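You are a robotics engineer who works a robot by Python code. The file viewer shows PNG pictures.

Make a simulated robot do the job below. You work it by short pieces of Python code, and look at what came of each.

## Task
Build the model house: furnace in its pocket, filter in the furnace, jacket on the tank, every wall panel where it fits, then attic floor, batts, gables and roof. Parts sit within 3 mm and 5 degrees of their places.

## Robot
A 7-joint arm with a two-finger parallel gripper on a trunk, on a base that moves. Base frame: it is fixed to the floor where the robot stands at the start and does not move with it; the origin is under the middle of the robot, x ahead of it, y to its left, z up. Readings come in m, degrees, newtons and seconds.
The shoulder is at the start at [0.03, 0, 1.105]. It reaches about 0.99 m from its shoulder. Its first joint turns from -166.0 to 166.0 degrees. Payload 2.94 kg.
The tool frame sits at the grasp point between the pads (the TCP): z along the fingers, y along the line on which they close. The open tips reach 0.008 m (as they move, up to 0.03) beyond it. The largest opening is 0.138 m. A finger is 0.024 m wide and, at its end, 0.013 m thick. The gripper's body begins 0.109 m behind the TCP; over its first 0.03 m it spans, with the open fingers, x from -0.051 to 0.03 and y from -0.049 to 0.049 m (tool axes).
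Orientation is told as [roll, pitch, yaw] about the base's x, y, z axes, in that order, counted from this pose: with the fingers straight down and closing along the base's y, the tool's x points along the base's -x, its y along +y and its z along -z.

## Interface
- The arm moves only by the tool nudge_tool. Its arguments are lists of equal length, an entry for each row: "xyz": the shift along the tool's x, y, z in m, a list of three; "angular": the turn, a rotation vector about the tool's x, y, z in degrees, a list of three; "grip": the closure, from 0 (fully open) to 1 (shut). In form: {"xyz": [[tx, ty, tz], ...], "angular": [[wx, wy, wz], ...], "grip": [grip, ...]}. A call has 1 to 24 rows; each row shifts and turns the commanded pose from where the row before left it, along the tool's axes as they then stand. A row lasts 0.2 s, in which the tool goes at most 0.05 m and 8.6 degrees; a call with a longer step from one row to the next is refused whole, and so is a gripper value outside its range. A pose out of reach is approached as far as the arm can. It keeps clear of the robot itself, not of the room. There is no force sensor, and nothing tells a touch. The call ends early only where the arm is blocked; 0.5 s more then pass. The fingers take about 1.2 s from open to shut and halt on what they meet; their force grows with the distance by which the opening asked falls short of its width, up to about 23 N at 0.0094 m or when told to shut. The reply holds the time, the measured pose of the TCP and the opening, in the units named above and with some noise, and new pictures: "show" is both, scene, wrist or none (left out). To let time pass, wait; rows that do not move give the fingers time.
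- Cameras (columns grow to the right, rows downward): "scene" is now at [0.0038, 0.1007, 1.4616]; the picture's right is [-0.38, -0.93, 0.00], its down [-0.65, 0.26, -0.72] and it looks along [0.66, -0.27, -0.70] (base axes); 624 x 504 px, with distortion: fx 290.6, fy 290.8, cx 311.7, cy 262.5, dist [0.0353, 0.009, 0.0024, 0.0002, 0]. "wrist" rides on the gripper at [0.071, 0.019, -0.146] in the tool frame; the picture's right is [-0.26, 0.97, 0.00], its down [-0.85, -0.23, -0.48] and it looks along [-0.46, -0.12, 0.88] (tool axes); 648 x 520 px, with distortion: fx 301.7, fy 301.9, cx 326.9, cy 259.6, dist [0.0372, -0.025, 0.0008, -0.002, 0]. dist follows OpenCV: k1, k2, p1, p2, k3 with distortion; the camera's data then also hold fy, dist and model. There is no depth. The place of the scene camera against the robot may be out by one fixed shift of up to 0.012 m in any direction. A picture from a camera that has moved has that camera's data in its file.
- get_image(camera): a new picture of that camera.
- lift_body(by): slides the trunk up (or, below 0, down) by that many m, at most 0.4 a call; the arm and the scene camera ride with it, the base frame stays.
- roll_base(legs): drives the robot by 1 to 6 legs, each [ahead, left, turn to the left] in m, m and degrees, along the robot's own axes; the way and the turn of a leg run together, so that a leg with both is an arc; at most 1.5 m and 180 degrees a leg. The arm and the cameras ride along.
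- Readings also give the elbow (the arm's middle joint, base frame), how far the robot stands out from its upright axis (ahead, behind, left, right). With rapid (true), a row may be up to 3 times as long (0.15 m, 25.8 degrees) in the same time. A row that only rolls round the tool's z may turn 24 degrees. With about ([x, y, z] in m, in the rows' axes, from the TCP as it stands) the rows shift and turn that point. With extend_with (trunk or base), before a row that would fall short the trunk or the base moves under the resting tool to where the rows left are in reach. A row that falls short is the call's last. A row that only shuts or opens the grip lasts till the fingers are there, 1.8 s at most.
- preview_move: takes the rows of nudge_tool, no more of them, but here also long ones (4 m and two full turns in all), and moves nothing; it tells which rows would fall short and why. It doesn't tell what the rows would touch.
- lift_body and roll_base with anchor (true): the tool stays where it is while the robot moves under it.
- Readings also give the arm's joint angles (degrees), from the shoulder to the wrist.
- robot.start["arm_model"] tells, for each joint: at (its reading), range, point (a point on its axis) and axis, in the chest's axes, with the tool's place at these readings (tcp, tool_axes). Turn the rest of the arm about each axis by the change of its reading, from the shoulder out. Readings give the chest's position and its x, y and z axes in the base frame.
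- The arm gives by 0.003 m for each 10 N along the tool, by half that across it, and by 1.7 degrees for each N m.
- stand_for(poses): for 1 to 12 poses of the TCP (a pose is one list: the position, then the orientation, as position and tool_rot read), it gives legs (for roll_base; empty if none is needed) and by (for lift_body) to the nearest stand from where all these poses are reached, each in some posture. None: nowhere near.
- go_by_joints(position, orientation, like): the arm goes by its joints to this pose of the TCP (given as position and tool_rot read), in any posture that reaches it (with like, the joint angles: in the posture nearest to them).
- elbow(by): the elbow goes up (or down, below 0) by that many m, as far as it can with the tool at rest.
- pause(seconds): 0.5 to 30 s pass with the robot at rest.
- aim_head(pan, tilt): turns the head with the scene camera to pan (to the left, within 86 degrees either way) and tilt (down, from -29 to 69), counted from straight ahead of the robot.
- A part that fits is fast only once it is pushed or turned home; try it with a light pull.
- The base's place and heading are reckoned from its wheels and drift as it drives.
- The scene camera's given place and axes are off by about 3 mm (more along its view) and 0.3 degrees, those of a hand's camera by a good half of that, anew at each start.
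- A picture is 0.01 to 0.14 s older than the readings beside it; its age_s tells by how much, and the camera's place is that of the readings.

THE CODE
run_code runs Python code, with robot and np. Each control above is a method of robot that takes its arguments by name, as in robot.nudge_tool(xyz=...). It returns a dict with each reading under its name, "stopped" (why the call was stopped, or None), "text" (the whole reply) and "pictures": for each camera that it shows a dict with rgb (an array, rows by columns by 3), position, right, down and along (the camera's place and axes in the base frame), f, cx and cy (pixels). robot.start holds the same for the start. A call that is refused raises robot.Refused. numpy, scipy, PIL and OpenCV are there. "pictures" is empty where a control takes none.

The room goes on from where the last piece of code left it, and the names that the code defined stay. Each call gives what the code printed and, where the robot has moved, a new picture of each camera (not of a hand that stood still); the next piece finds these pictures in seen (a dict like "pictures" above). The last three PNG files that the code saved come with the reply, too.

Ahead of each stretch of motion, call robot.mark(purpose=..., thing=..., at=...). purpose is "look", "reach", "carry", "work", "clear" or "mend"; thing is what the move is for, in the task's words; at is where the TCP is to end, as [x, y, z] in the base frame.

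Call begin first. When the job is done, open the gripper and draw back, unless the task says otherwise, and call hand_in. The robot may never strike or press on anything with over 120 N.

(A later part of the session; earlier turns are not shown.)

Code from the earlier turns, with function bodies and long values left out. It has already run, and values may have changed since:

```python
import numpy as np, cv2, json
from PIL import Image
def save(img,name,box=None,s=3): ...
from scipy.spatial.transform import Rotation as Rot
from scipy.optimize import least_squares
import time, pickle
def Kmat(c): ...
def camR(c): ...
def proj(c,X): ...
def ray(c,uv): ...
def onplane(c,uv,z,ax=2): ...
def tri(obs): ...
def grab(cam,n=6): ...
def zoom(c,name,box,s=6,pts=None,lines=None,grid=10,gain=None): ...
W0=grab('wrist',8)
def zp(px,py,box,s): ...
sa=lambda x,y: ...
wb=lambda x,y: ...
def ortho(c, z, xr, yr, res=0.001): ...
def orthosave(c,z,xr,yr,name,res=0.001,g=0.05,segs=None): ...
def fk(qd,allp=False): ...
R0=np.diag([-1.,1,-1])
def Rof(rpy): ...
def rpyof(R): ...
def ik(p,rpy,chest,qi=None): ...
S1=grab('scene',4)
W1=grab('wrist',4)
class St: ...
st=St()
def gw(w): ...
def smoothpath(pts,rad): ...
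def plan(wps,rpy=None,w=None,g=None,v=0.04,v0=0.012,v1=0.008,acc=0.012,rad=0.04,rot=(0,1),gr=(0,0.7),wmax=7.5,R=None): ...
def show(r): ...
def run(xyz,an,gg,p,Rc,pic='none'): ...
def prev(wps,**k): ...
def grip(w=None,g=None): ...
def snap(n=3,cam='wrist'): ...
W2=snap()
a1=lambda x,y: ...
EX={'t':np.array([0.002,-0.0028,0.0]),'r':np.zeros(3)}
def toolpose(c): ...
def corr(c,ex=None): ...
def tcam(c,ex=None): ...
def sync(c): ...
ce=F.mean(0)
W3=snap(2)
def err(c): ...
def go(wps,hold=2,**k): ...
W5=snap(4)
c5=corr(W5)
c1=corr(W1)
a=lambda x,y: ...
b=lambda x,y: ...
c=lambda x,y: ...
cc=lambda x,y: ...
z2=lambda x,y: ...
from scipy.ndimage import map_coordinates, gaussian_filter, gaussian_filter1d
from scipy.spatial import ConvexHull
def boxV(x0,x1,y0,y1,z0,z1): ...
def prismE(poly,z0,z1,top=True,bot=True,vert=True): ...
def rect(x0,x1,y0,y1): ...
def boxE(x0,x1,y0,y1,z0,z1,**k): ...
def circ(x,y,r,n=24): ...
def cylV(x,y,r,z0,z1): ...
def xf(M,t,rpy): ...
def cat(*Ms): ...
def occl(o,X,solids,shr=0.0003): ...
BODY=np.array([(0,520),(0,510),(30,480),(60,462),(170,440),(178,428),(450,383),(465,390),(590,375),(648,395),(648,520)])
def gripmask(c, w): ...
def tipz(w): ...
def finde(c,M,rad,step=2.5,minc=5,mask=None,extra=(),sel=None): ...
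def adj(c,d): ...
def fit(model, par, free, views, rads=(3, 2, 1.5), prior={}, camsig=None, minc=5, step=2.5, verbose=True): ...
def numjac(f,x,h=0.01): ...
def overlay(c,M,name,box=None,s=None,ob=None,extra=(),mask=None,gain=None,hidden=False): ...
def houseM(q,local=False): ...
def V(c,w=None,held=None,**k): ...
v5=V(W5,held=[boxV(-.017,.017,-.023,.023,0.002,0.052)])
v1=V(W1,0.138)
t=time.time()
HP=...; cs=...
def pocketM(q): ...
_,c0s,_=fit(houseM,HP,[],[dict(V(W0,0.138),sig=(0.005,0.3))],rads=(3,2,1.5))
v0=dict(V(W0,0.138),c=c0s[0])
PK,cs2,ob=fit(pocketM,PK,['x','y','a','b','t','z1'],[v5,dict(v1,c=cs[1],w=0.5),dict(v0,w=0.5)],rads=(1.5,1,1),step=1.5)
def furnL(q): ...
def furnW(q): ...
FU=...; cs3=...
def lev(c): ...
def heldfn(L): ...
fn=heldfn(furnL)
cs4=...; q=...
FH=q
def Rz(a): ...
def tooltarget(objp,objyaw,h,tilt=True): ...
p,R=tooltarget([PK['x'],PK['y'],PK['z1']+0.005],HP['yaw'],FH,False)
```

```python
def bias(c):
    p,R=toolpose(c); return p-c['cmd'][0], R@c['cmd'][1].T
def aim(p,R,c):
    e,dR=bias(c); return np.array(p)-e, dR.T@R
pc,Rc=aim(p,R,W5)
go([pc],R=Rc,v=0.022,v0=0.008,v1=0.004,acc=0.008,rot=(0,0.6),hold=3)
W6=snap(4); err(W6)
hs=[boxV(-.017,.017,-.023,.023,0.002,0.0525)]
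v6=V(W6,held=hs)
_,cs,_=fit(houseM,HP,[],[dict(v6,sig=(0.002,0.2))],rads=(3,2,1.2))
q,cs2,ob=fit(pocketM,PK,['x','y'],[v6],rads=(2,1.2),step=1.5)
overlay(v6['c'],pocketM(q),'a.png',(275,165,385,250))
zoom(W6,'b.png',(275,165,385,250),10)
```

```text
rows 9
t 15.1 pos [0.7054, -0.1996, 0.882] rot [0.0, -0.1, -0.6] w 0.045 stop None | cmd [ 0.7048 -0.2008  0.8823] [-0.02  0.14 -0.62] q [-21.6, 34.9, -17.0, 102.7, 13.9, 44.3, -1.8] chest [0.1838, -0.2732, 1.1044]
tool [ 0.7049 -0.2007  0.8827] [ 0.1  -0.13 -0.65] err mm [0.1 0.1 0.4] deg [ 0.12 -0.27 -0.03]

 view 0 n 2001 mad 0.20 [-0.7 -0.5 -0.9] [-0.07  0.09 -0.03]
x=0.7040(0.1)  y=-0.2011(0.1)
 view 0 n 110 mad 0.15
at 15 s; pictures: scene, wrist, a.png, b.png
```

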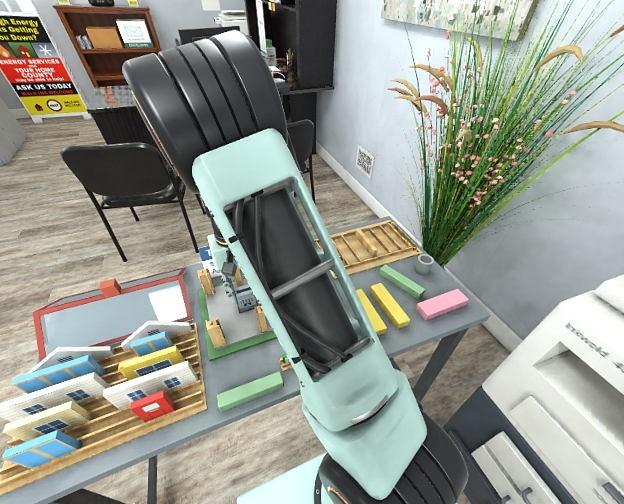

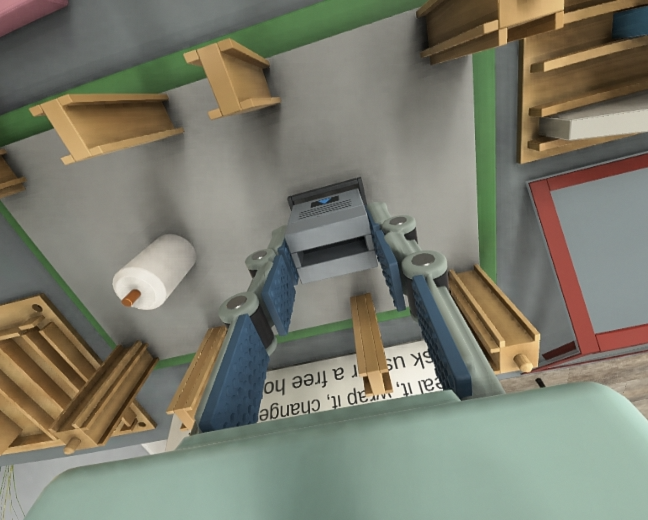

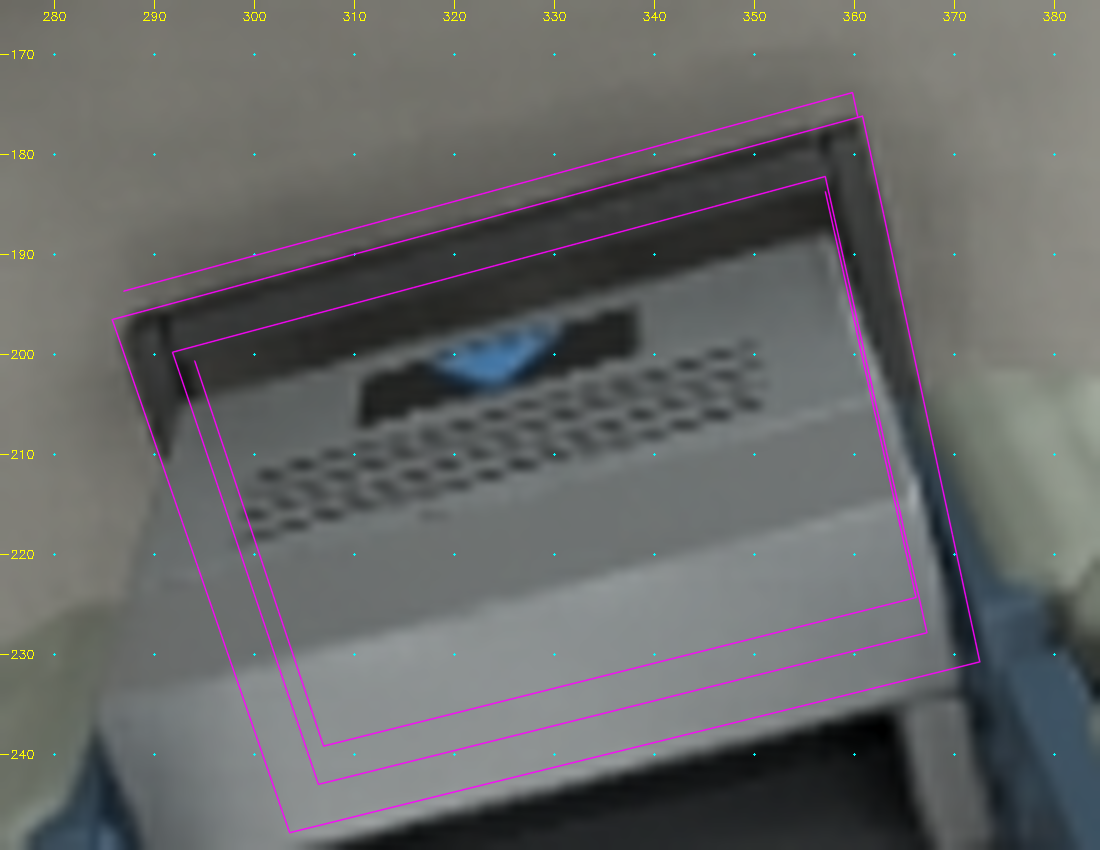

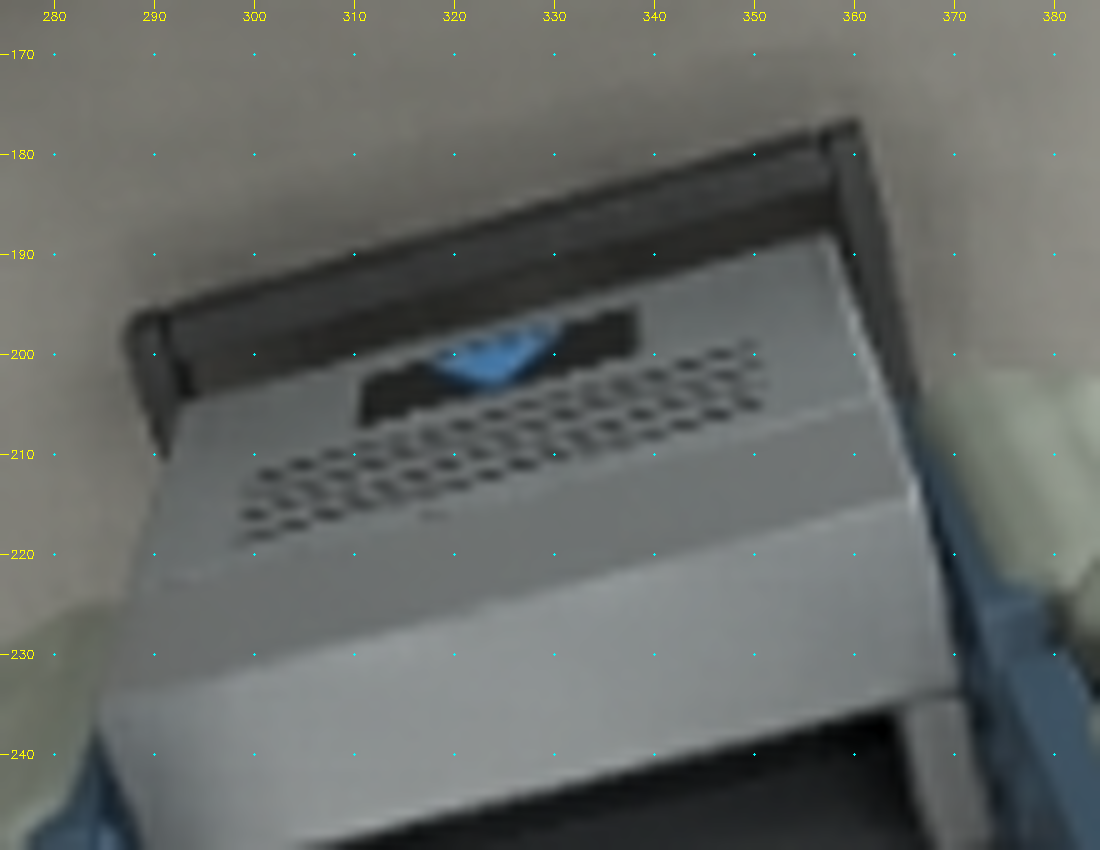

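```python
def pocketM(q):
    a_,b_,t=q['a'],q['b'],q['t']; z0,z1=HP['zs'],q['z1']
    E=np.concatenate([boxE(-a_,a_,-b_,b_,z0,z1,vert=False,bot=False),boxE(-a_-t,a_+t,-b_-t,b_+t,z0,z1,vert=False,top=False)[[3,0]],boxE(-a_-t,a_+t,-b_-t,b_+t,z0,z1,vert=False,bot=False)[[0,1,2]]])
    S=[boxV(-a_-t,-a_,-b_-t,b_+t,z0,z1),boxV(a_,a_+t,-b_-t,b_+t,z0,z1),boxV(-a_,a_,-b_-t,-b_,z0,z1),boxV(-a_,a_,b_,b_+t,z0,z1)]
    return xf((E,S),[q['x'],q['y'],0],[0,0,HP['yaw']])
c6=cs[0]
f=lambda x,y:zp(x,y,(275,165),10)
for cam in (c6,v6['c']):
    print('outer foot',onplane(cam,[f(128,313),f(859,119)],HP['zs']).round(4),'inner top',onplane(cam,[f(172,364),f(833,188),f(165,320),f(823,140)],0.8215).round(4))
cq=lambda x,y:zp(x,y,(275,145),9)
print('W5 outer foot',onplane(c5,[cq(192,234),cq(691,98)],HP['zs']).round(4),'inner',onplane(c5,[cq(222,268),cq(668,146)],0.8215).round(4))
pT,RT=toolpose(W6); Rl=RT@R0.T
for nm,(cam) in {'reg':c6,'raw':v6['c']}.items():
    Rl_=camR(cam).T@camR(lev(W6)); p_=cam['position']-Rl_@lev(W6)['position']
    print(nm,'furnace bottom',(fn(FH)[0][4:8,0]@Rl_.T+p_).round(4))
orthosave(c6,0.8215,(0.675,0.715),(-0.235,-0.168),'a.png',0.00005,0.005)
_,cS,_=fit(houseM,HP,[],[dict(c=S1,sig=(0.01,0.4))],rads=(3,2,1.2))
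o1=orthosave(cS[0],0.8195,(0.675,0.735),(-0.235,-0.168),None,0.0001,0.01); o2=orthosave(c0s[0],0.8195,(0.675,0.735),(-0.235,-0.168),None,0.0001,0.01)
Image.fromarray(np.hstack([o1,o2])).save('b.png')
```

```text
outer foot [[ 0.6836 -0.2281  0.8174]
 [ 0.6845 -0.1752  0.8174]] inner top [[ 0.6869 -0.2255  0.8215]
 [ 0.6875 -0.1781  0.8215]
 [ 0.6838 -0.225   0.8215]
 [ 0.6842 -0.178   0.8215]]
outer foot [[ 0.6848 -0.2276  0.8174]
 [ 0.6857 -0.1744  0.8174]] inner top [[ 0.6881 -0.225   0.8215]
 [ 0.6887 -0.1773  0.8215]
 [ 0.685  -0.2244  0.8215]
 [ 0.6854 -0.1772  0.8215]]
W5 outer foot [[ 0.684  -0.228   0.8174]
 [ 0.6846 -0.1751  0.8174]] inner [[ 0.6873 -0.2255  0.8215]
 [ 0.6877 -0.1785  0.8215]]
reg furnace bottom [[ 0.6878 -0.2243  0.8295]
 [ 0.7199 -0.2246  0.8294]
 [ 0.7203 -0.1795  0.8294]
 [ 0.6882 -0.1792  0.8295]]
raw furnace bottom [[ 0.6887 -0.2236  0.8304]
 [ 0.7209 -0.2238  0.8304]
 [ 0.7213 -0.1787  0.8304]
 [ 0.6891 -0.1784  0.8305]]

 view 0 n 636 mad 0.31 [-1.7 -6.1 -4.1] [ 0.07  0.24 -0.03]
at 15 s; pictures: a.png, b.png
```

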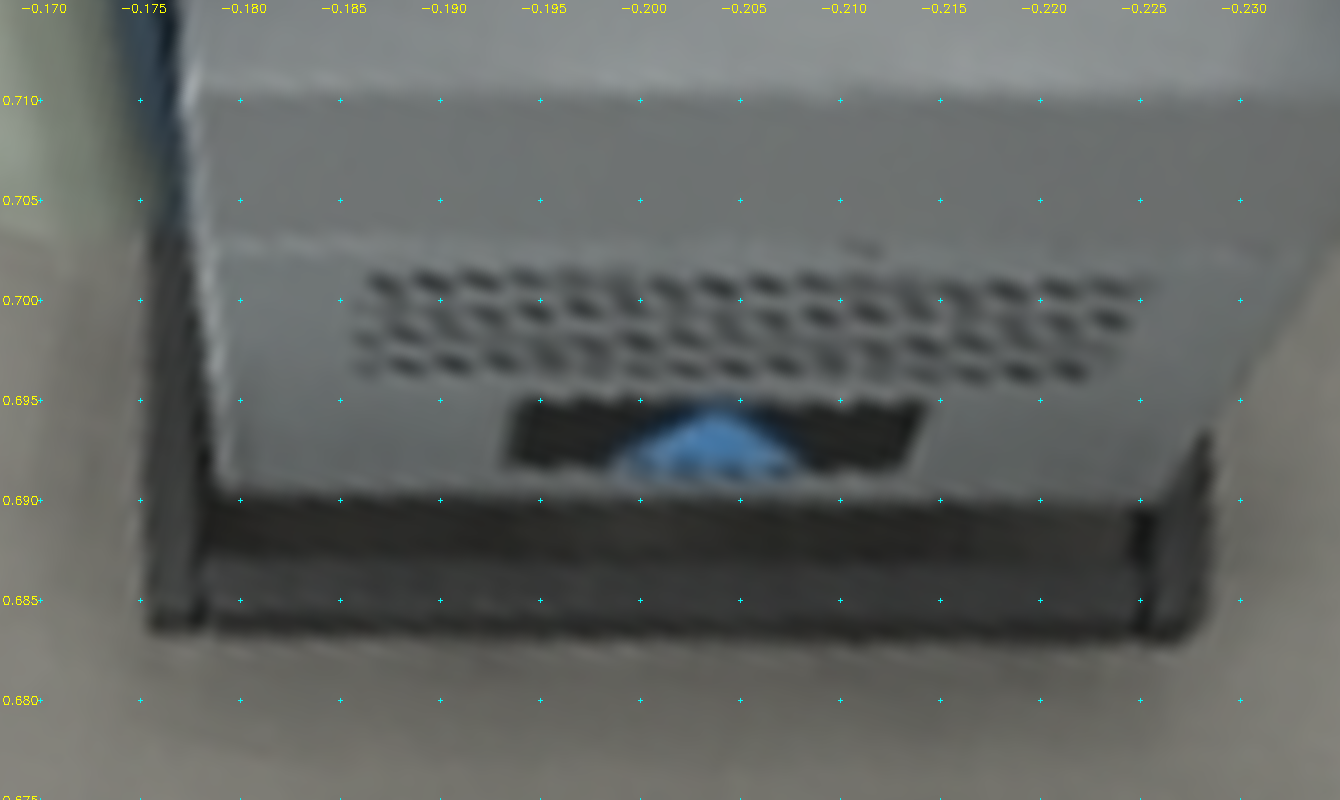

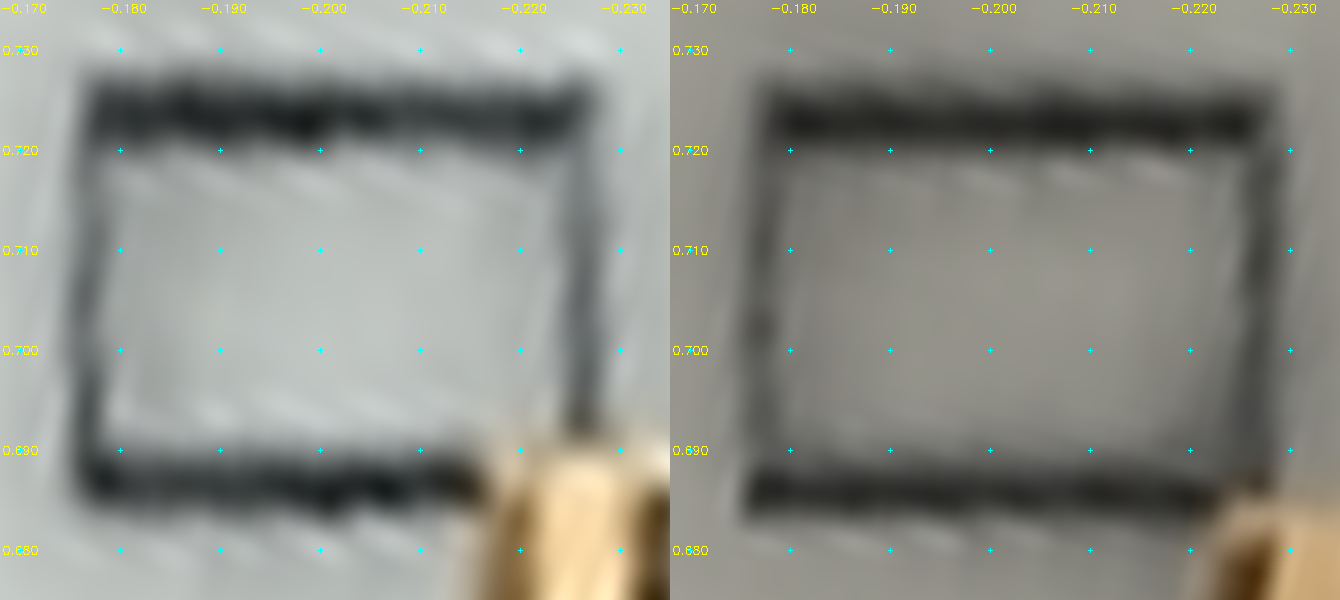

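```python
def regtool(c,cam):
    lv=lev(c); Rl=camR(cam).T@camR(lv); return cam['position']-Rl@lv['position'],Rl
go([st.p+[0.0004,0.0002,-0.0125]],v=0.004,v0=0.003,v1=0.002,acc=0.002,hold=2)
W7=snap(3); err(W7)
v7=V(W7,held=hs)
_,cs,_=fit(houseM,HP,[],[dict(v7,sig=(0.002,0.2))],rads=(3,2,1.2))
q,cs4,ob=fit(fn,FH,['hx','hy','hz'],[dict(c=lev(W7))],rads=(2,1.2),minc=1.5)
p_,Rl_=regtool(W7,cs[0]); print((fn(q)[0][4:8,0]@Rl_.T+p_).round(4))
zoom(W7,'b.png',(275,165,385,290),9,gain=0.7)
```

```text
rows 6
t 16.4 pos [0.7047, -0.201, 0.8703] rot [0.0, -0.1, -0.6] w 0.045 stop None | cmd [ 0.7052 -0.2006  0.8698] [-0.02  0.14 -0.62] q [-22.5, 36.4, -18.1, 102.9, 15.7, 43.1, -3.2] chest [0.1838, -0.2733, 1.1043]
tool [ 0.7046 -0.2009  0.87  ] [ 0.12 -0.16 -0.58] err mm [-0.6 -0.3  0.2] deg [ 0.14 -0.3   0.04]

 view 0 n 2070 mad 0.22 [-0.3 -0.1 -0.2] [-0.09  0.1  -0.1 ]
hx=0.0001(0.2)  hy=-0.0004(0.1)  hz=-0.0524(0.4)
 view 0 n 211 mad 0.17
[[ 0.6878 -0.2242  0.8173]
 [ 0.72   -0.2245  0.8172]
 [ 0.7204 -0.1794  0.8172]
 [ 0.6882 -0.1791  0.8173]]
at 16 s; pictures: scene, wrist, b.png
```

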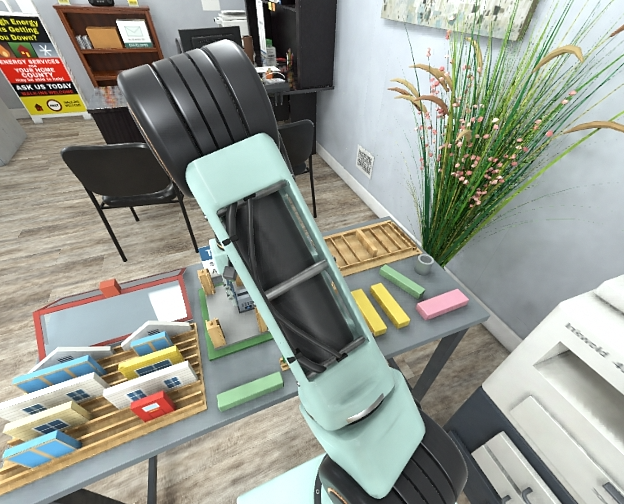

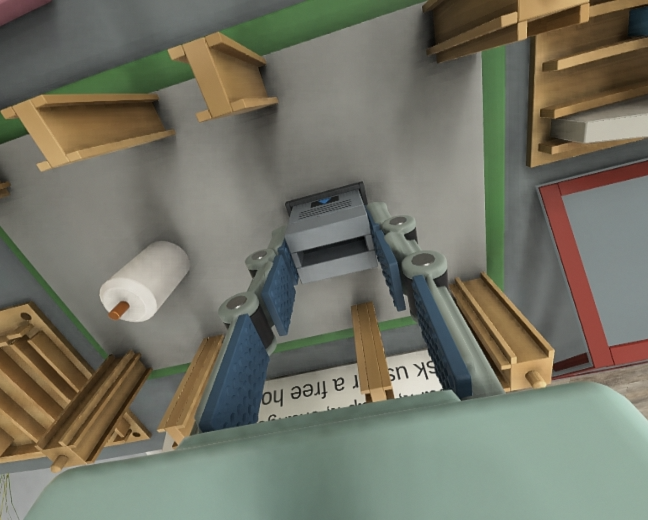

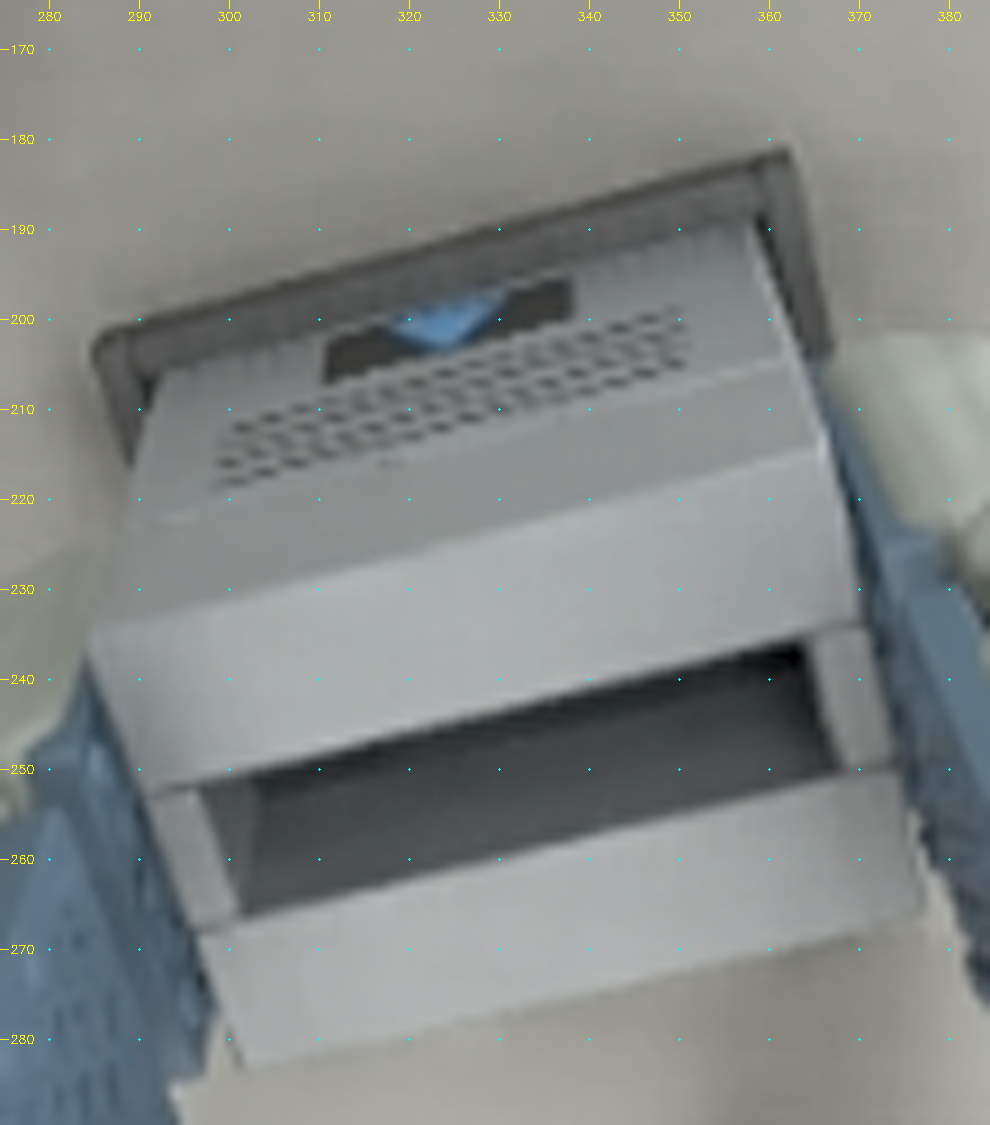

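```python
c1r=adj(c1,np.r_[-0.0008,-0.0004,0,np.radians([-0.02,0.08,-0.06])]); c0r=c0s[0]; cS1=cS[0]
def boxL(q): return (boxE(-q['a'],q['a'],-q['b'],q['b'],0,q['H']),[boxV(-q['a'],q['a'],-q['b'],q['b'],0,q['H'])])
def posefn(L): return lambda q: xf(L(q),[q['x'],q['y'],q['z']],[q.get('rol',0),q.get('pit',0),q['yaw']])
FI=dict(a=0.004,b=0.018,H=0.036,x=0.5145,y=-0.2595,z=0.804,yaw=-0.6)
def filtM(q):
    E,S=posefn(boxL)(q); return E[[0,1,2,3,8,9,10,11]],S
FI,cs,ob=fit(filtM,FI,['a','b','H','x','y','yaw'],[dict(c=c1r),dict(c=c0r),dict(c=cS1)],rads=(2,1.5,1),step=1.5)
overlay(c1r,filtM(FI),'a.png');overlay(c0r,filtM(FI),'b.png');overlay(cS1,filtM(FI),'c.png')
print('seam',onplane(lev(W7),zp(560,410,(275,165),9),FH['hx']-FH['a'],0), 'top',FH['hz']+FH['H'])
prev([[0.7052,-0.2006,0.96],[FI['x'],FI['y'],0.96],[FI['x'],FI['y'],0.865]],rpy=[0,0,89.4],w=0.03,rad=0.04,rot=(0.15,0.9),gr=(0.25,0.8))
```

```text
a=0.0042(0.2)  b=0.0185(0.4)  H=0.0349(0.9)  x=0.5133(0.2)  y=-0.2592(0.4)  yaw=-1.86(0.81)
 view 0 n 51 mad 0.19
 view 1 n 34 mad 0.24
 view 2 n 29 mad 0.40
seam [-0.01608616  0.00687067 -0.0196778 ] top -0.0024555601476723005
rows 23
every row is in reach
at 16 s; pictures: scene, wrist, a.png, b.png, c.png
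```

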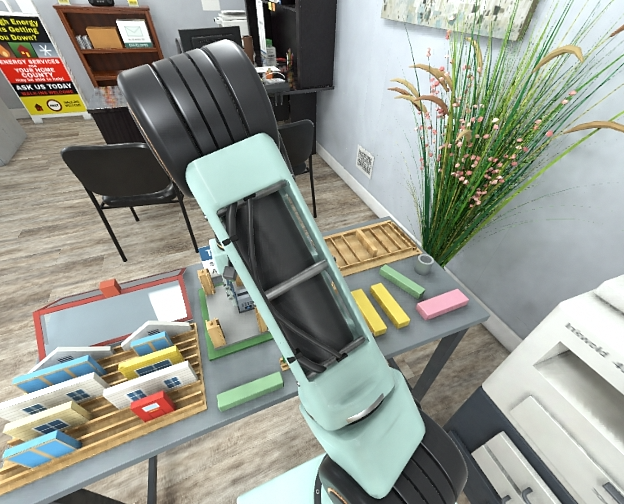

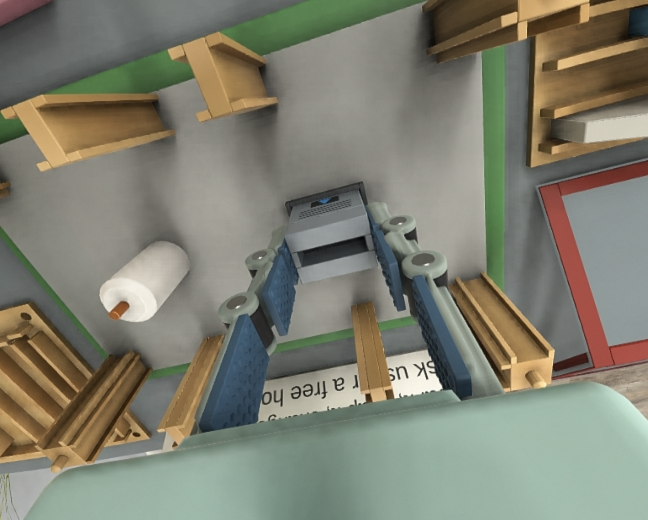

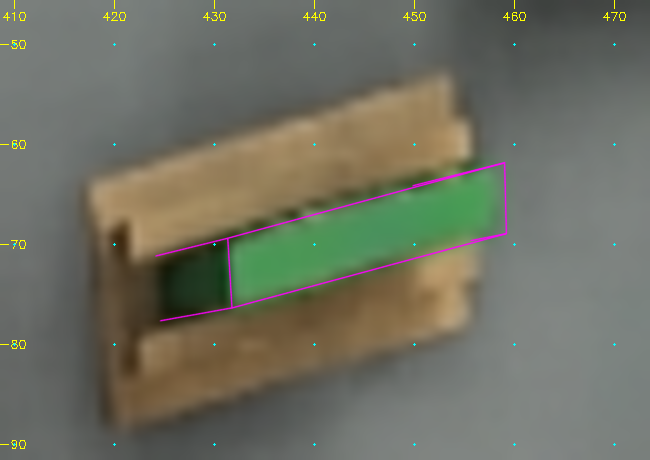

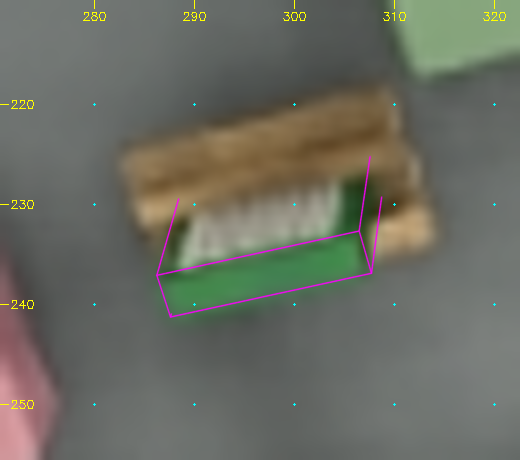

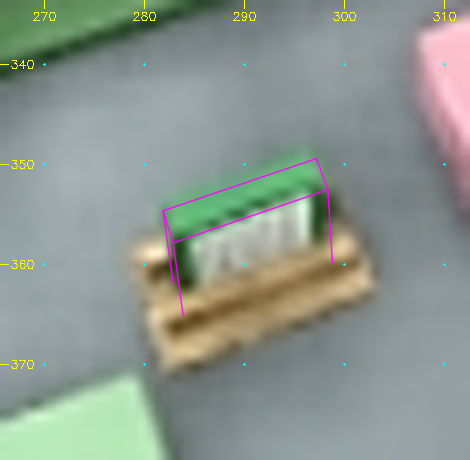

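```python
robot.mark(purpose="clear",thing="furnace",at=[0.7052,-0.2006,0.93])
grip(w=0.062)
robot.mark(purpose="reach",thing="filter",at=[0.5133,-0.2592,0.856])
go([[0.7052,-0.2006,0.96],[FI['x'],FI['y'],0.96],[FI['x'],FI['y'],0.89]],rpy=[0,0,89.4],w=0.03,rad=0.04,rot=(0.1,0.95),gr=(0.25,0.8),wmax=8.3,v1=0.005)
W8=snap(4); err(W8); S8=snap(2,'scene')
zoom(W8,'a.png',(0,0,648,420),2.4,grid=50)
```

```text
t 17.0 pos [0.7047, -0.2009, 0.8704] rot [0.0, -0.1, -0.6] w 0.0622 stop None | cmd [ 0.7052 -0.2006  0.8698] [-0.02  0.14 -0.62] q [-22.5, 36.4, -18.1, 102.9, 15.7, 43.1, -3.2] chest [0.1837, -0.2733, 1.1043]
rows 21
t 21.3 pos [0.5124, -0.2585, 0.8901] rot [0.0, 0.0, 89.4] w 0.0304 stop None | cmd [ 0.5133 -0.2592  0.89  ] [ 0.   0.  89.4] q [-11.0, 10.6, -8.4, 140.5, 3.2, 29.0, -89.5] chest [0.1837, -0.2733, 1.1043]
tool [ 0.5123 -0.258   0.8901] [-1.400e-01 -2.000e-02  8.949e+01] err mm [-1.   1.2  0.1] deg [ 0.02 -0.14  0.09]
at 21 s; pictures: scene, wrist, a.png
```

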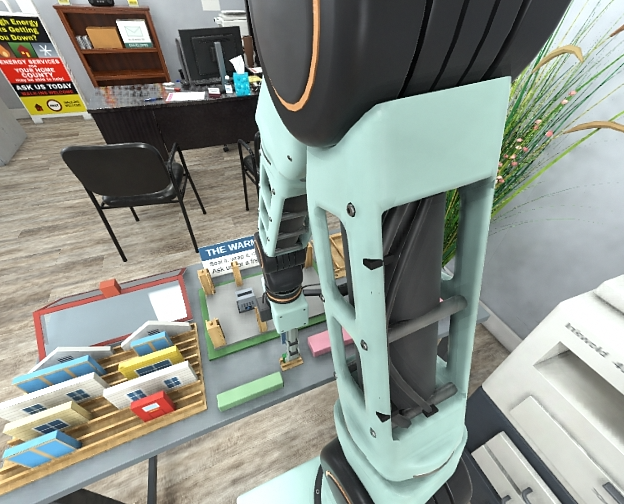

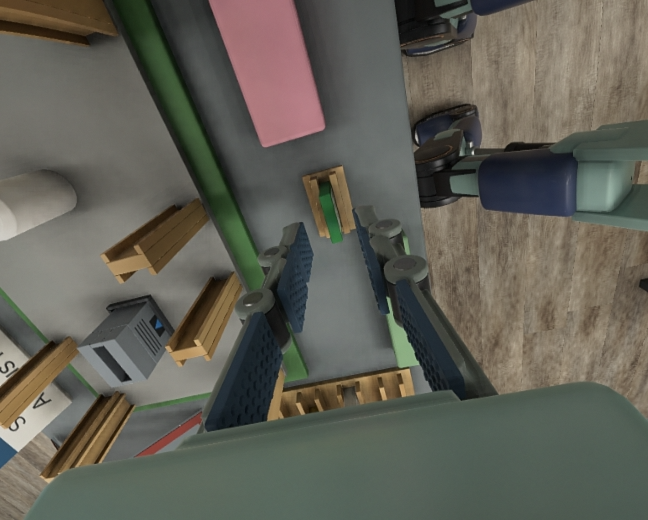

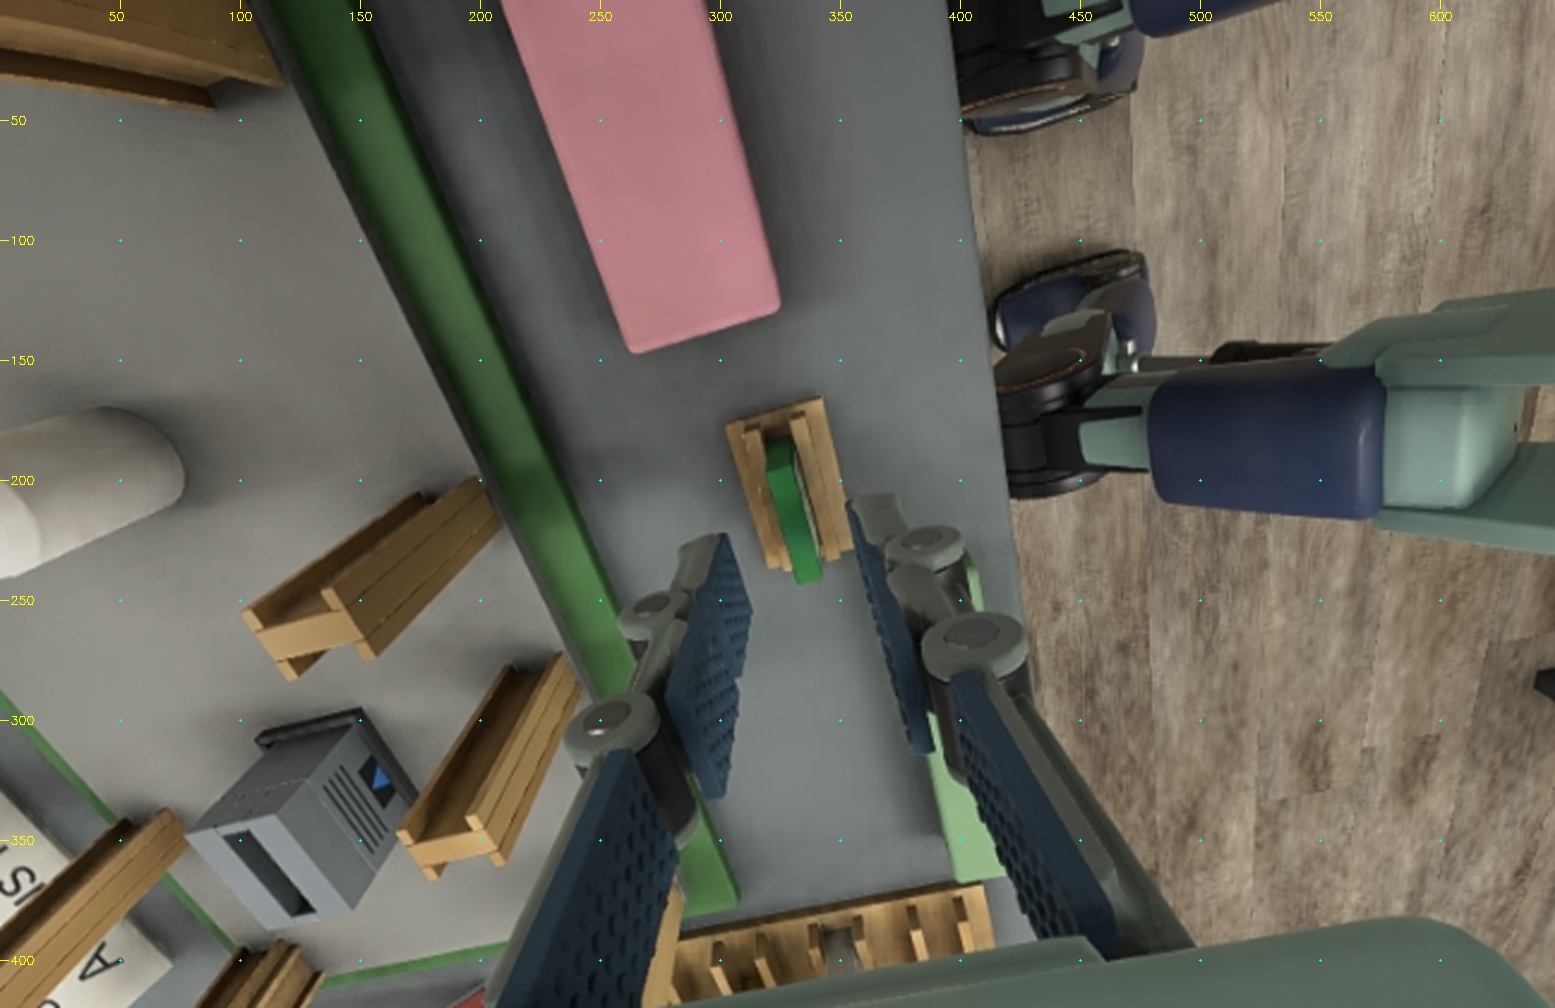

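```python
def furnSolid(): return furnW(dict(FH,x=0.7042,y=-0.2018,z=HP['zs'],yaw=HP['yaw']))[1]
def corrq(c,q): return corr(c,{'t':np.array([q['ex'],q['ey'],q['ez']]),'r':np.radians([q['rolc'],q['pitc'],q['yawc']])})
def calib(items,HP,free,sig=(0.0004,0.04)):
    # items: (raw picture, view dict). The model is carried into each picture's present camera so that the mounting can be fitted
    views=[]
    for raw,v in items:
        def mk(raw,v):
            def f(q):
                cq=corrq(raw,q); A=camR(v['c']).T@camR(cq); return xf(houseM(q),v['c']['position']-A@cq['position'],A)
            return f
        views.append(dict(v,fn=mk(raw,v),sig=sig))
    q=dict(HP,ex=EX['t'][0],ey=EX['t'][1],ez=EX['t'][2],rolc=np.degrees(EX['r'][0]),pitc=np.degrees(EX['r'][1]),yawc=np.degrees(EX['r'][2]))
    return fit(None,q,['ex','ey','rolc','pitc','yawc']+free,views,rads=(3,1.5,1.2),prior=dict(ex=0.002,ey=0.002,ez=0.002,rolc=0.2,pitc=0.2,yawc=0.2),step=4)
v8=V(W8,extra=furnSolid())
_,cs,_=fit(houseM,HP,[],[dict(v8,sig=(0.003,0.3))],rads=(4,2,1.2)); c8=cs[0]
items=[(W1,v1),(W5,v5),(W6,v6),(W7,v7),(W8,v8)]
q,_,_=calib(items,HP,['x','y','yaw','zs','zt'])
def filtM(q):
    E,S=posefn(boxL)(q); return E[[0,1,2,3,8,9,10,11]],S
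FI2,cs,ob=fit(filtM,dict(FI,yaw=-0.6),['a','b','H','x','y','yaw'],[dict(c=c8,mask=v8['mask']),dict(c=c1r,w=.5),dict(c=c0r,w=.5)],rads=(2,1.5,1),step=1.5)
overlay(c8,filtM(FI2),'a.png',(295,155,370,255)); zoom(W8,'b.png',(295,155,370,255),10)
```

```text
view 0 n 1197 mad 0.27 [ 1.5 -1.2 -1.8] [ 0.15  0.08 -0.09]
ex=0.0030(0.4)  ey=-0.0026(0.3)  rolc=0.06(0.02)  pitc=0.11(0.03)  yawc=0.21(0.09)  x=0.7033(0.3)  y=-0.2614(0.3)  yaw=-0.76(0.09)  zs=0.8176(0.1)  zt=0.8980(0.1)
 view 0 n 504 mad 0.16 [0.  0.3 0.2] [ 0.03 -0.02  0.01]
 view 1 n 1003 mad 0.19 [1.5 0.3 0.3] [ 0.06 -0.07  0.08]
 view 2 n 1242 mad 0.21 [ 0.7 -0.1 -0.6] [-0.01 -0.02  0.06]
 view 3 n 1275 mad 0.24 [0.9 0.2 0. ] [-0.03 -0.02 -0.01]
 view 4 n 719 mad 0.25 [ 0.8  0.9 -0.8] [0.03 0.05 0.01]
a=0.0047(0.1)  b=0.0177(0.2)  H=0.0350(1.7)  x=0.5136(0.2)  y=-0.2592(0.6)  yaw=-0.65(0.43)
 view 0 n 89 mad 0.13
 view 1 n 46 mad 0.51
 view 2 n 31 mad 0.23
at 21 s; pictures: a.png, b.png
```

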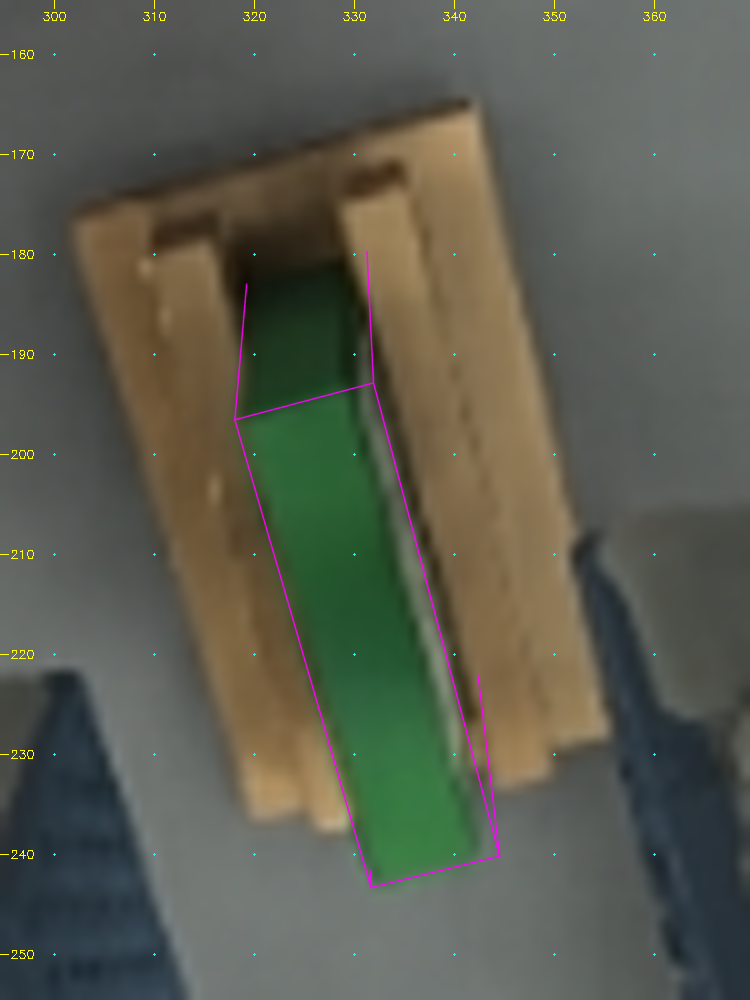

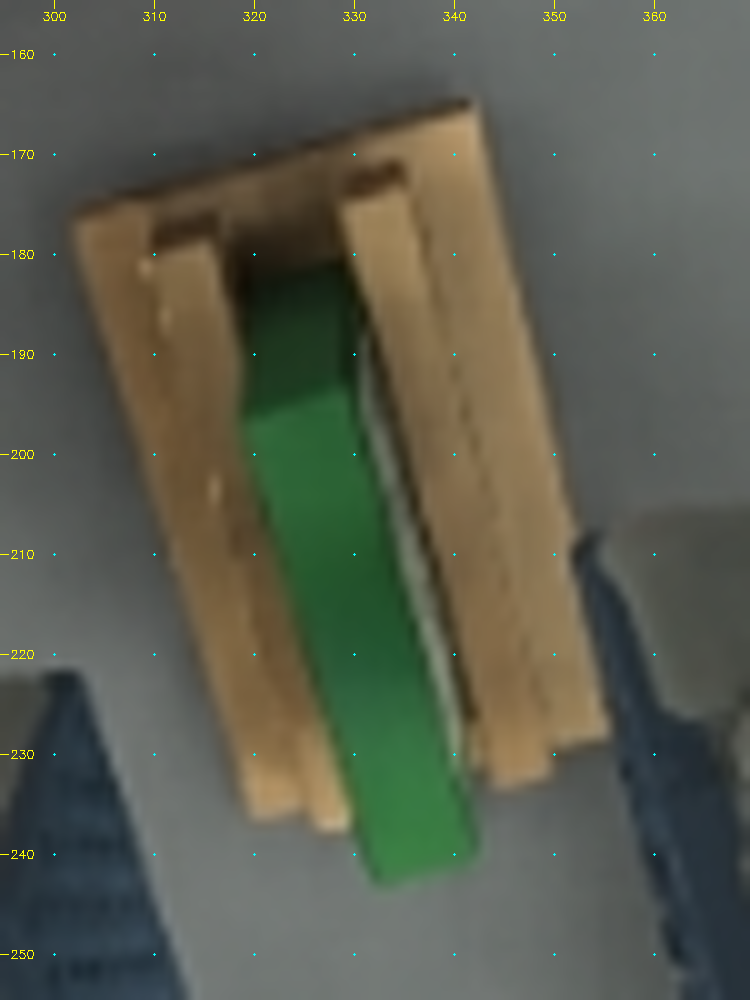

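```python
def fit(model,par,free,views,rads=(3,2,1.5),prior={},camsig=None,minc=5,step=2.5,verbose=True):
    par=dict(par); p00=dict(par); nv=len(views); nf=len(free)
    sg=[v.get('sig',camsig) for v in views]; fv=[i for i in range(nv) if sg[i] is not None]
    sc=np.array([1.0 if k.startswith(('yaw','rol','pit')) else 0.001 for k in free])
    def un(x):
        q=dict(par); q.update({k:x[i]*sc[i] for i,k in enumerate(free)}); d=np.zeros((nv,6)); d[fv]=x[nf:].reshape(-1,6)*[1e-3,1e-3,1e-3,3e-3,3e-3,3e-3]; return q,d
    x=np.r_[[par[k] for k in free]/sc if nf else [],np.zeros(6*len(fv))]
    def mods(q):
        ca={}; out=[]
        for v in views:
            f=v.get('fn',model)
            if f not in ca: ca[f]=f(q)
            out.append(ca[f])
        return out
    for rad in rads:
        q,d=un(x); Ms=mods(q)
        ob=[finde(adj(v['c'],d[i]),Ms[i],rad,step,v.get('minc',minc),v.get('mask'),v.get('extra',()),v.get('sel')) for i,v in enumerate(views)]
        w0=np.concatenate([ob[i][4]*v.get('w',1) for i,v in enumerate(views)]); ne=len(w0)
        def res(x):
            q,d=un(x); Ms=mods(q); r=[]
            for i,v in enumerate(views):
                I,T,u,nr,w=ob[i]; E=Ms[i][0]; X=E[I,0]+(E[I,1]-E[I,0])*T[:,None]
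                r.append(((proj(adj(v['c'],d[i]),X)-u)*nr).sum(1))
            for i in fv: r.append(np.r_[d[i,:3]/sg[i][0],d[i,3:]/np.radians(sg[i][1])])
            r.append(np.array([(q[k]-p00[k])/prior.get(k,5*sc[j]) for j,k in enumerate(free)]))
            return np.concatenate(r)
        J=numjac(res,x); r0=res(x); dx=np.zeros(len(x))
        for it in range(25):
            e=(r0+J@dx)[:ne]; s_=max(0.45,rad*0.6*0.7**it); w=np.r_[w0*1.2/np.sqrt(1+(e/s_)**2),np.ones(len(r0)-ne)]
            Jw=J*w[:,None]; H=Jw.T@Jw; dx=-np.linalg.solve(H,Jw.T@(r0*w))
        x=x+dx
    q,d=un(x); rs=np.split(res(x)[:ne],np.cumsum([len(o[0]) for o in ob])[:-1]); sd=np.sqrt(np.diag(np.linalg.inv(H)))
    if verbose:
        if nf: print('  '.join('%s=%.4f(%.1f)'%(k,q[k],sd[i]) if sc[i]<1 else '%s=%.2f(%.2f)'%(k,q[k],sd[i]) for i,k in enumerate(free)))
        for i in range(nv): print(' view',i,'n',len(rs[i]),'mad %.2f'%np.median(np.abs(rs[i])) if len(rs[i]) else '',*( [(d[i,:3]*1000).round(1),np.degrees(d[i,3:]).round(2)] if i in fv else []))
    return q,[adj(v['c'],d[i]) for i,v in enumerate(views)],ob
q,cs,_=calib(items,HP,['x','y','yaw','zs','zt','ax','ay','y1','y2','y3','y4','sx','sy','gx','gy','zg','P','G','lip','web'][:5])
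q2,cs,_=calib(items,HP,['x','y','yaw','zs','zt','ax','y1','y2','y3','y4','sx','sy','gx','gy','zg','P','G','lip','web'])
overlay(c8,houseM(HP),'a.png',(0,0,330,500),3,extra=furnSolid())
```

```text
ex=0.0032(0.4)  ey=-0.0035(0.3)  rolc=0.01(0.02)  pitc=0.04(0.03)  yawc=-0.05(0.11)  x=0.7025(0.4)  y=-0.2620(0.4)  yaw=-0.53(0.11)  zs=0.8175(0.1)  zt=0.8979(0.1)
 view 0 n 505 mad 0.15 [-0.2 -0.2  0. ] [-0.01  0.01 -0.01]
 view 1 n 1002 mad 0.19 [0.5 0.2 0.2] [ 0.04 -0.03  0.05]
 view 2 n 1243 mad 0.20 [-0.3 -0.2 -0.7] [-0.03  0.02  0.02]
 view 3 n 1274 mad 0.24 [-0.   0.1 -0.1] [-0.05  0.02 -0.04]
 view 4 n 727 mad 0.24 [ 0.  -0.  -1.3] [ 0.01  0.04 -0.02]
ex=0.0034(0.4)  ey=-0.0034(0.3)  rolc=0.03(0.03)  pitc=-0.00(0.03)  yawc=-0.07(0.11)  x=0.7024(0.4)  y=-0.2619(0.4)  yaw=-0.50(0.11)  zs=0.8182(0.2)  zt=0.8985(0.2)  ax=0.0874(0.0)  y1=0.0401(0.1)  y2=-0.0247(0.1)  y3=0.0650(0.1)  y4=-0.0647(0.3)  sx=0.0997(0.0)  sy=0.1627(0.1)  gx=0.1194(0.1)  gy=0.1804(0.1)  zg=0.8075(0.3)  P=0.0218(0.0)  G=0.0161(0.0)  lip=0.0049(0.0)  web=0.0079(0.1)
 view 0 n 501 mad 0.15 [-0.2 -0.1  0.1] [-0.    0.01 -0.  ]
 view 1 n 1018 mad 0.18 [0.4 0.3 0.5] [ 0.03 -0.03  0.05]
 view 2 n 1260 mad 0.15 [-0.3 -0.2 -0.3] [-0.03  0.01  0.02]
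 view 3 n 1300 mad 0.16 [0.  0.1 0.3] [-0.06  0.02 -0.05]
 view 4 n 748 mad 0.19 [ 0.  -0.  -0.6] [-0.    0.06 -0.01]
at 21 s; pictures: a.png
```

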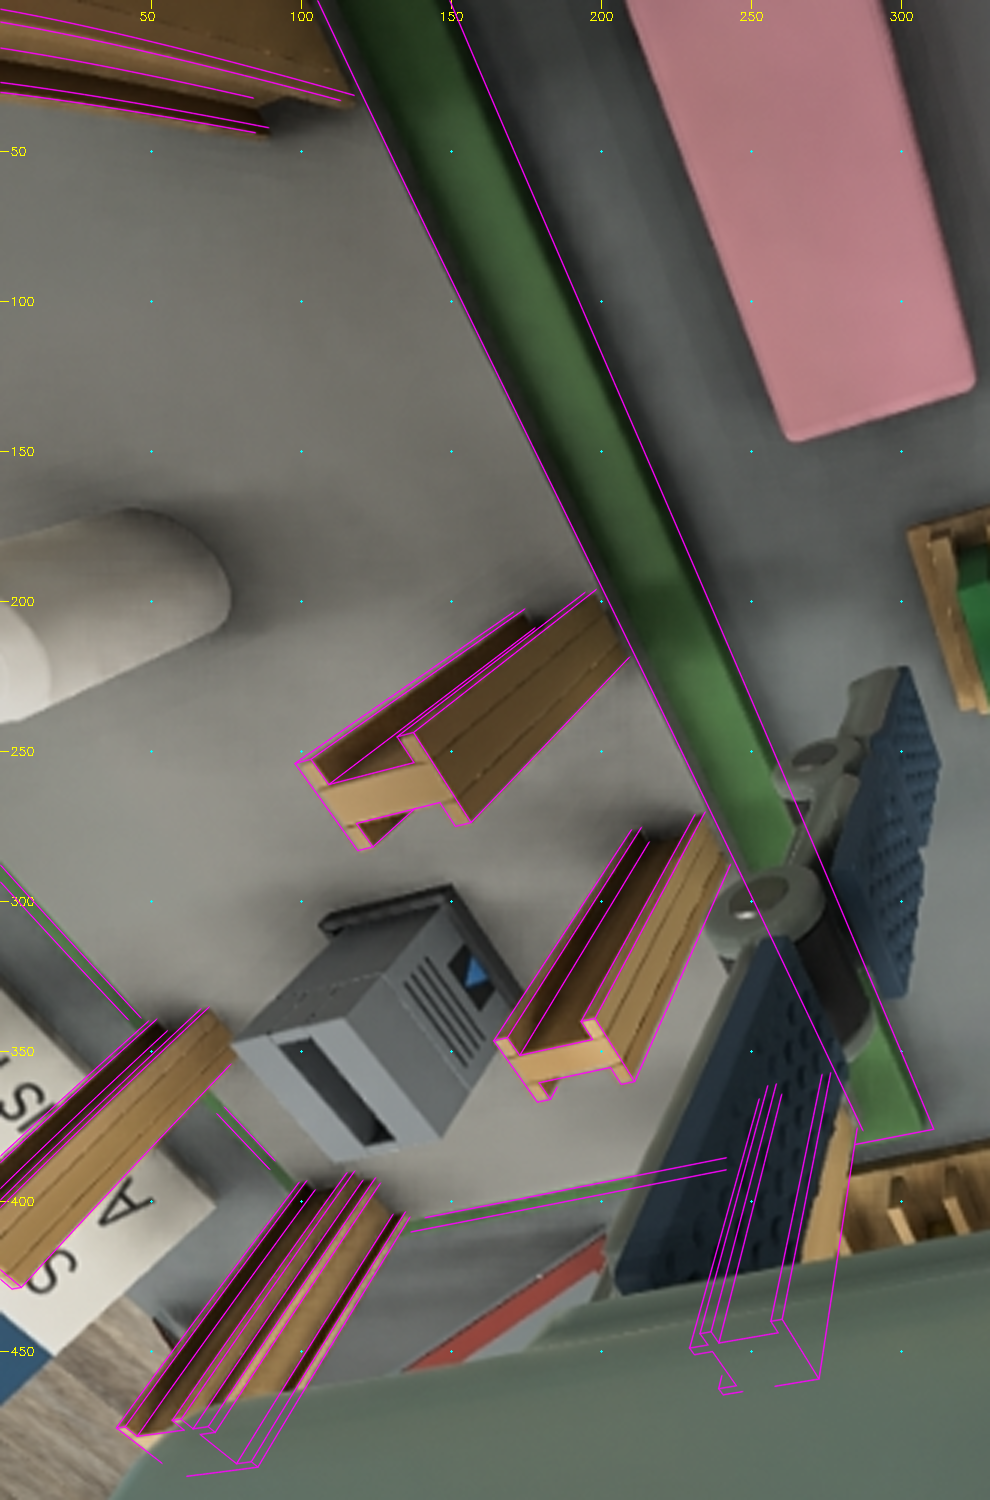

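```python
EX={'t':np.array([0.0030,-0.0028,0.0]),'r':np.radians([0.03,0.02,0.0])}
HP={k:q2[k] for k in HP}
RAW=[(W1,dict(w=0.138)),(W5,dict(held=hs)),(W6,dict(held=hs)),(W7,dict(held=hs)),(W8,dict(extra=furnSolid()))]
vs=[V(c,**k) for c,k in RAW]
HP,cs,_=fit(houseM,HP,['x','y','yaw','zs','zt','zg'],vs,rads=(2,1.2),camsig=(0.0004,0.04),step=4)
c1r,c5r,c6r,c7r,c8=cs
_,c0s,_=fit(houseM,HP,[],[dict(V(W0,0.138),sig=(0.005,0.3))],rads=(3,2,1.2)); c0r=c0s[0]
FI2,cs,ob=fit(filtM,dict(FI,yaw=-0.6,a=0.0037,b=0.018,x=0.5135),['a','b','H','x','y','yaw'],[dict(c=c8,mask=v8['mask']),dict(c=c1r,w=.5),dict(c=c0r,w=.5)],rads=(1,0.8),step=1.5,minc=3)
overlay(c8,filtM(FI2),'a.png',(295,155,370,255))
print(onplane(tcam(W8),[(302.7,222),(352.3,209)],0.012,0), onplane(tcam(W8),[(313,254.5)],-0.012,0))
zoom(W8,'b.png',(255,195,410,345),8,gain=0.6)
print(regtool(W8,c8)[0],toolpose(W8)[0],st.p)
```

```text
x=0.7026(0.2)  y=-0.2616(0.2)  yaw=-0.57(0.02)  zs=0.8182(0.2)  zt=0.8985(0.2)  zg=0.8075(0.2)
 view 0 n 501 mad 0.15 [-0.3 -0.1  0.2] [0.   0.02 0.  ]
 view 1 n 1031 mad 0.18 [0.3 0.2 0.5] [ 0.02 -0.04  0.05]
 view 2 n 1230 mad 0.14 [-0.5 -0.3 -0.3] [-0.04 -0.    0.01]
 view 3 n 1296 mad 0.16 [-0.1  0.   0.3] [-0.06  0.   -0.05]
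 view 4 n 750 mad 0.19 [ 0.6  0.2 -0.6] [ 0.01  0.05 -0.01]
 view 0 n 921 mad 0.27 [ 0.  -1.9 -0.2] [ 0.06 -0.03  0.08]
a=0.0041(0.1)  b=0.0177(0.2)  H=0.0354(1.8)  x=0.5134(0.2)  y=-0.2591(0.7)  yaw=-0.96(0.40)
 view 0 n 92 mad 0.13
 view 1 n 47 mad 0.38
 view 2 n 31 mad 0.35
[[ 0.012      -0.01597898  0.0290721 ]
 [ 0.012       0.0154624   0.02948855]] [[-0.012      -0.01650608  0.03041788]]
[ 0.51278874 -0.25780118  0.88946897] [ 0.51228694 -0.25802936  0.89007097] [ 0.51333351 -0.25920704  0.89      ]
at 21 s; pictures: a.png, b.png
```

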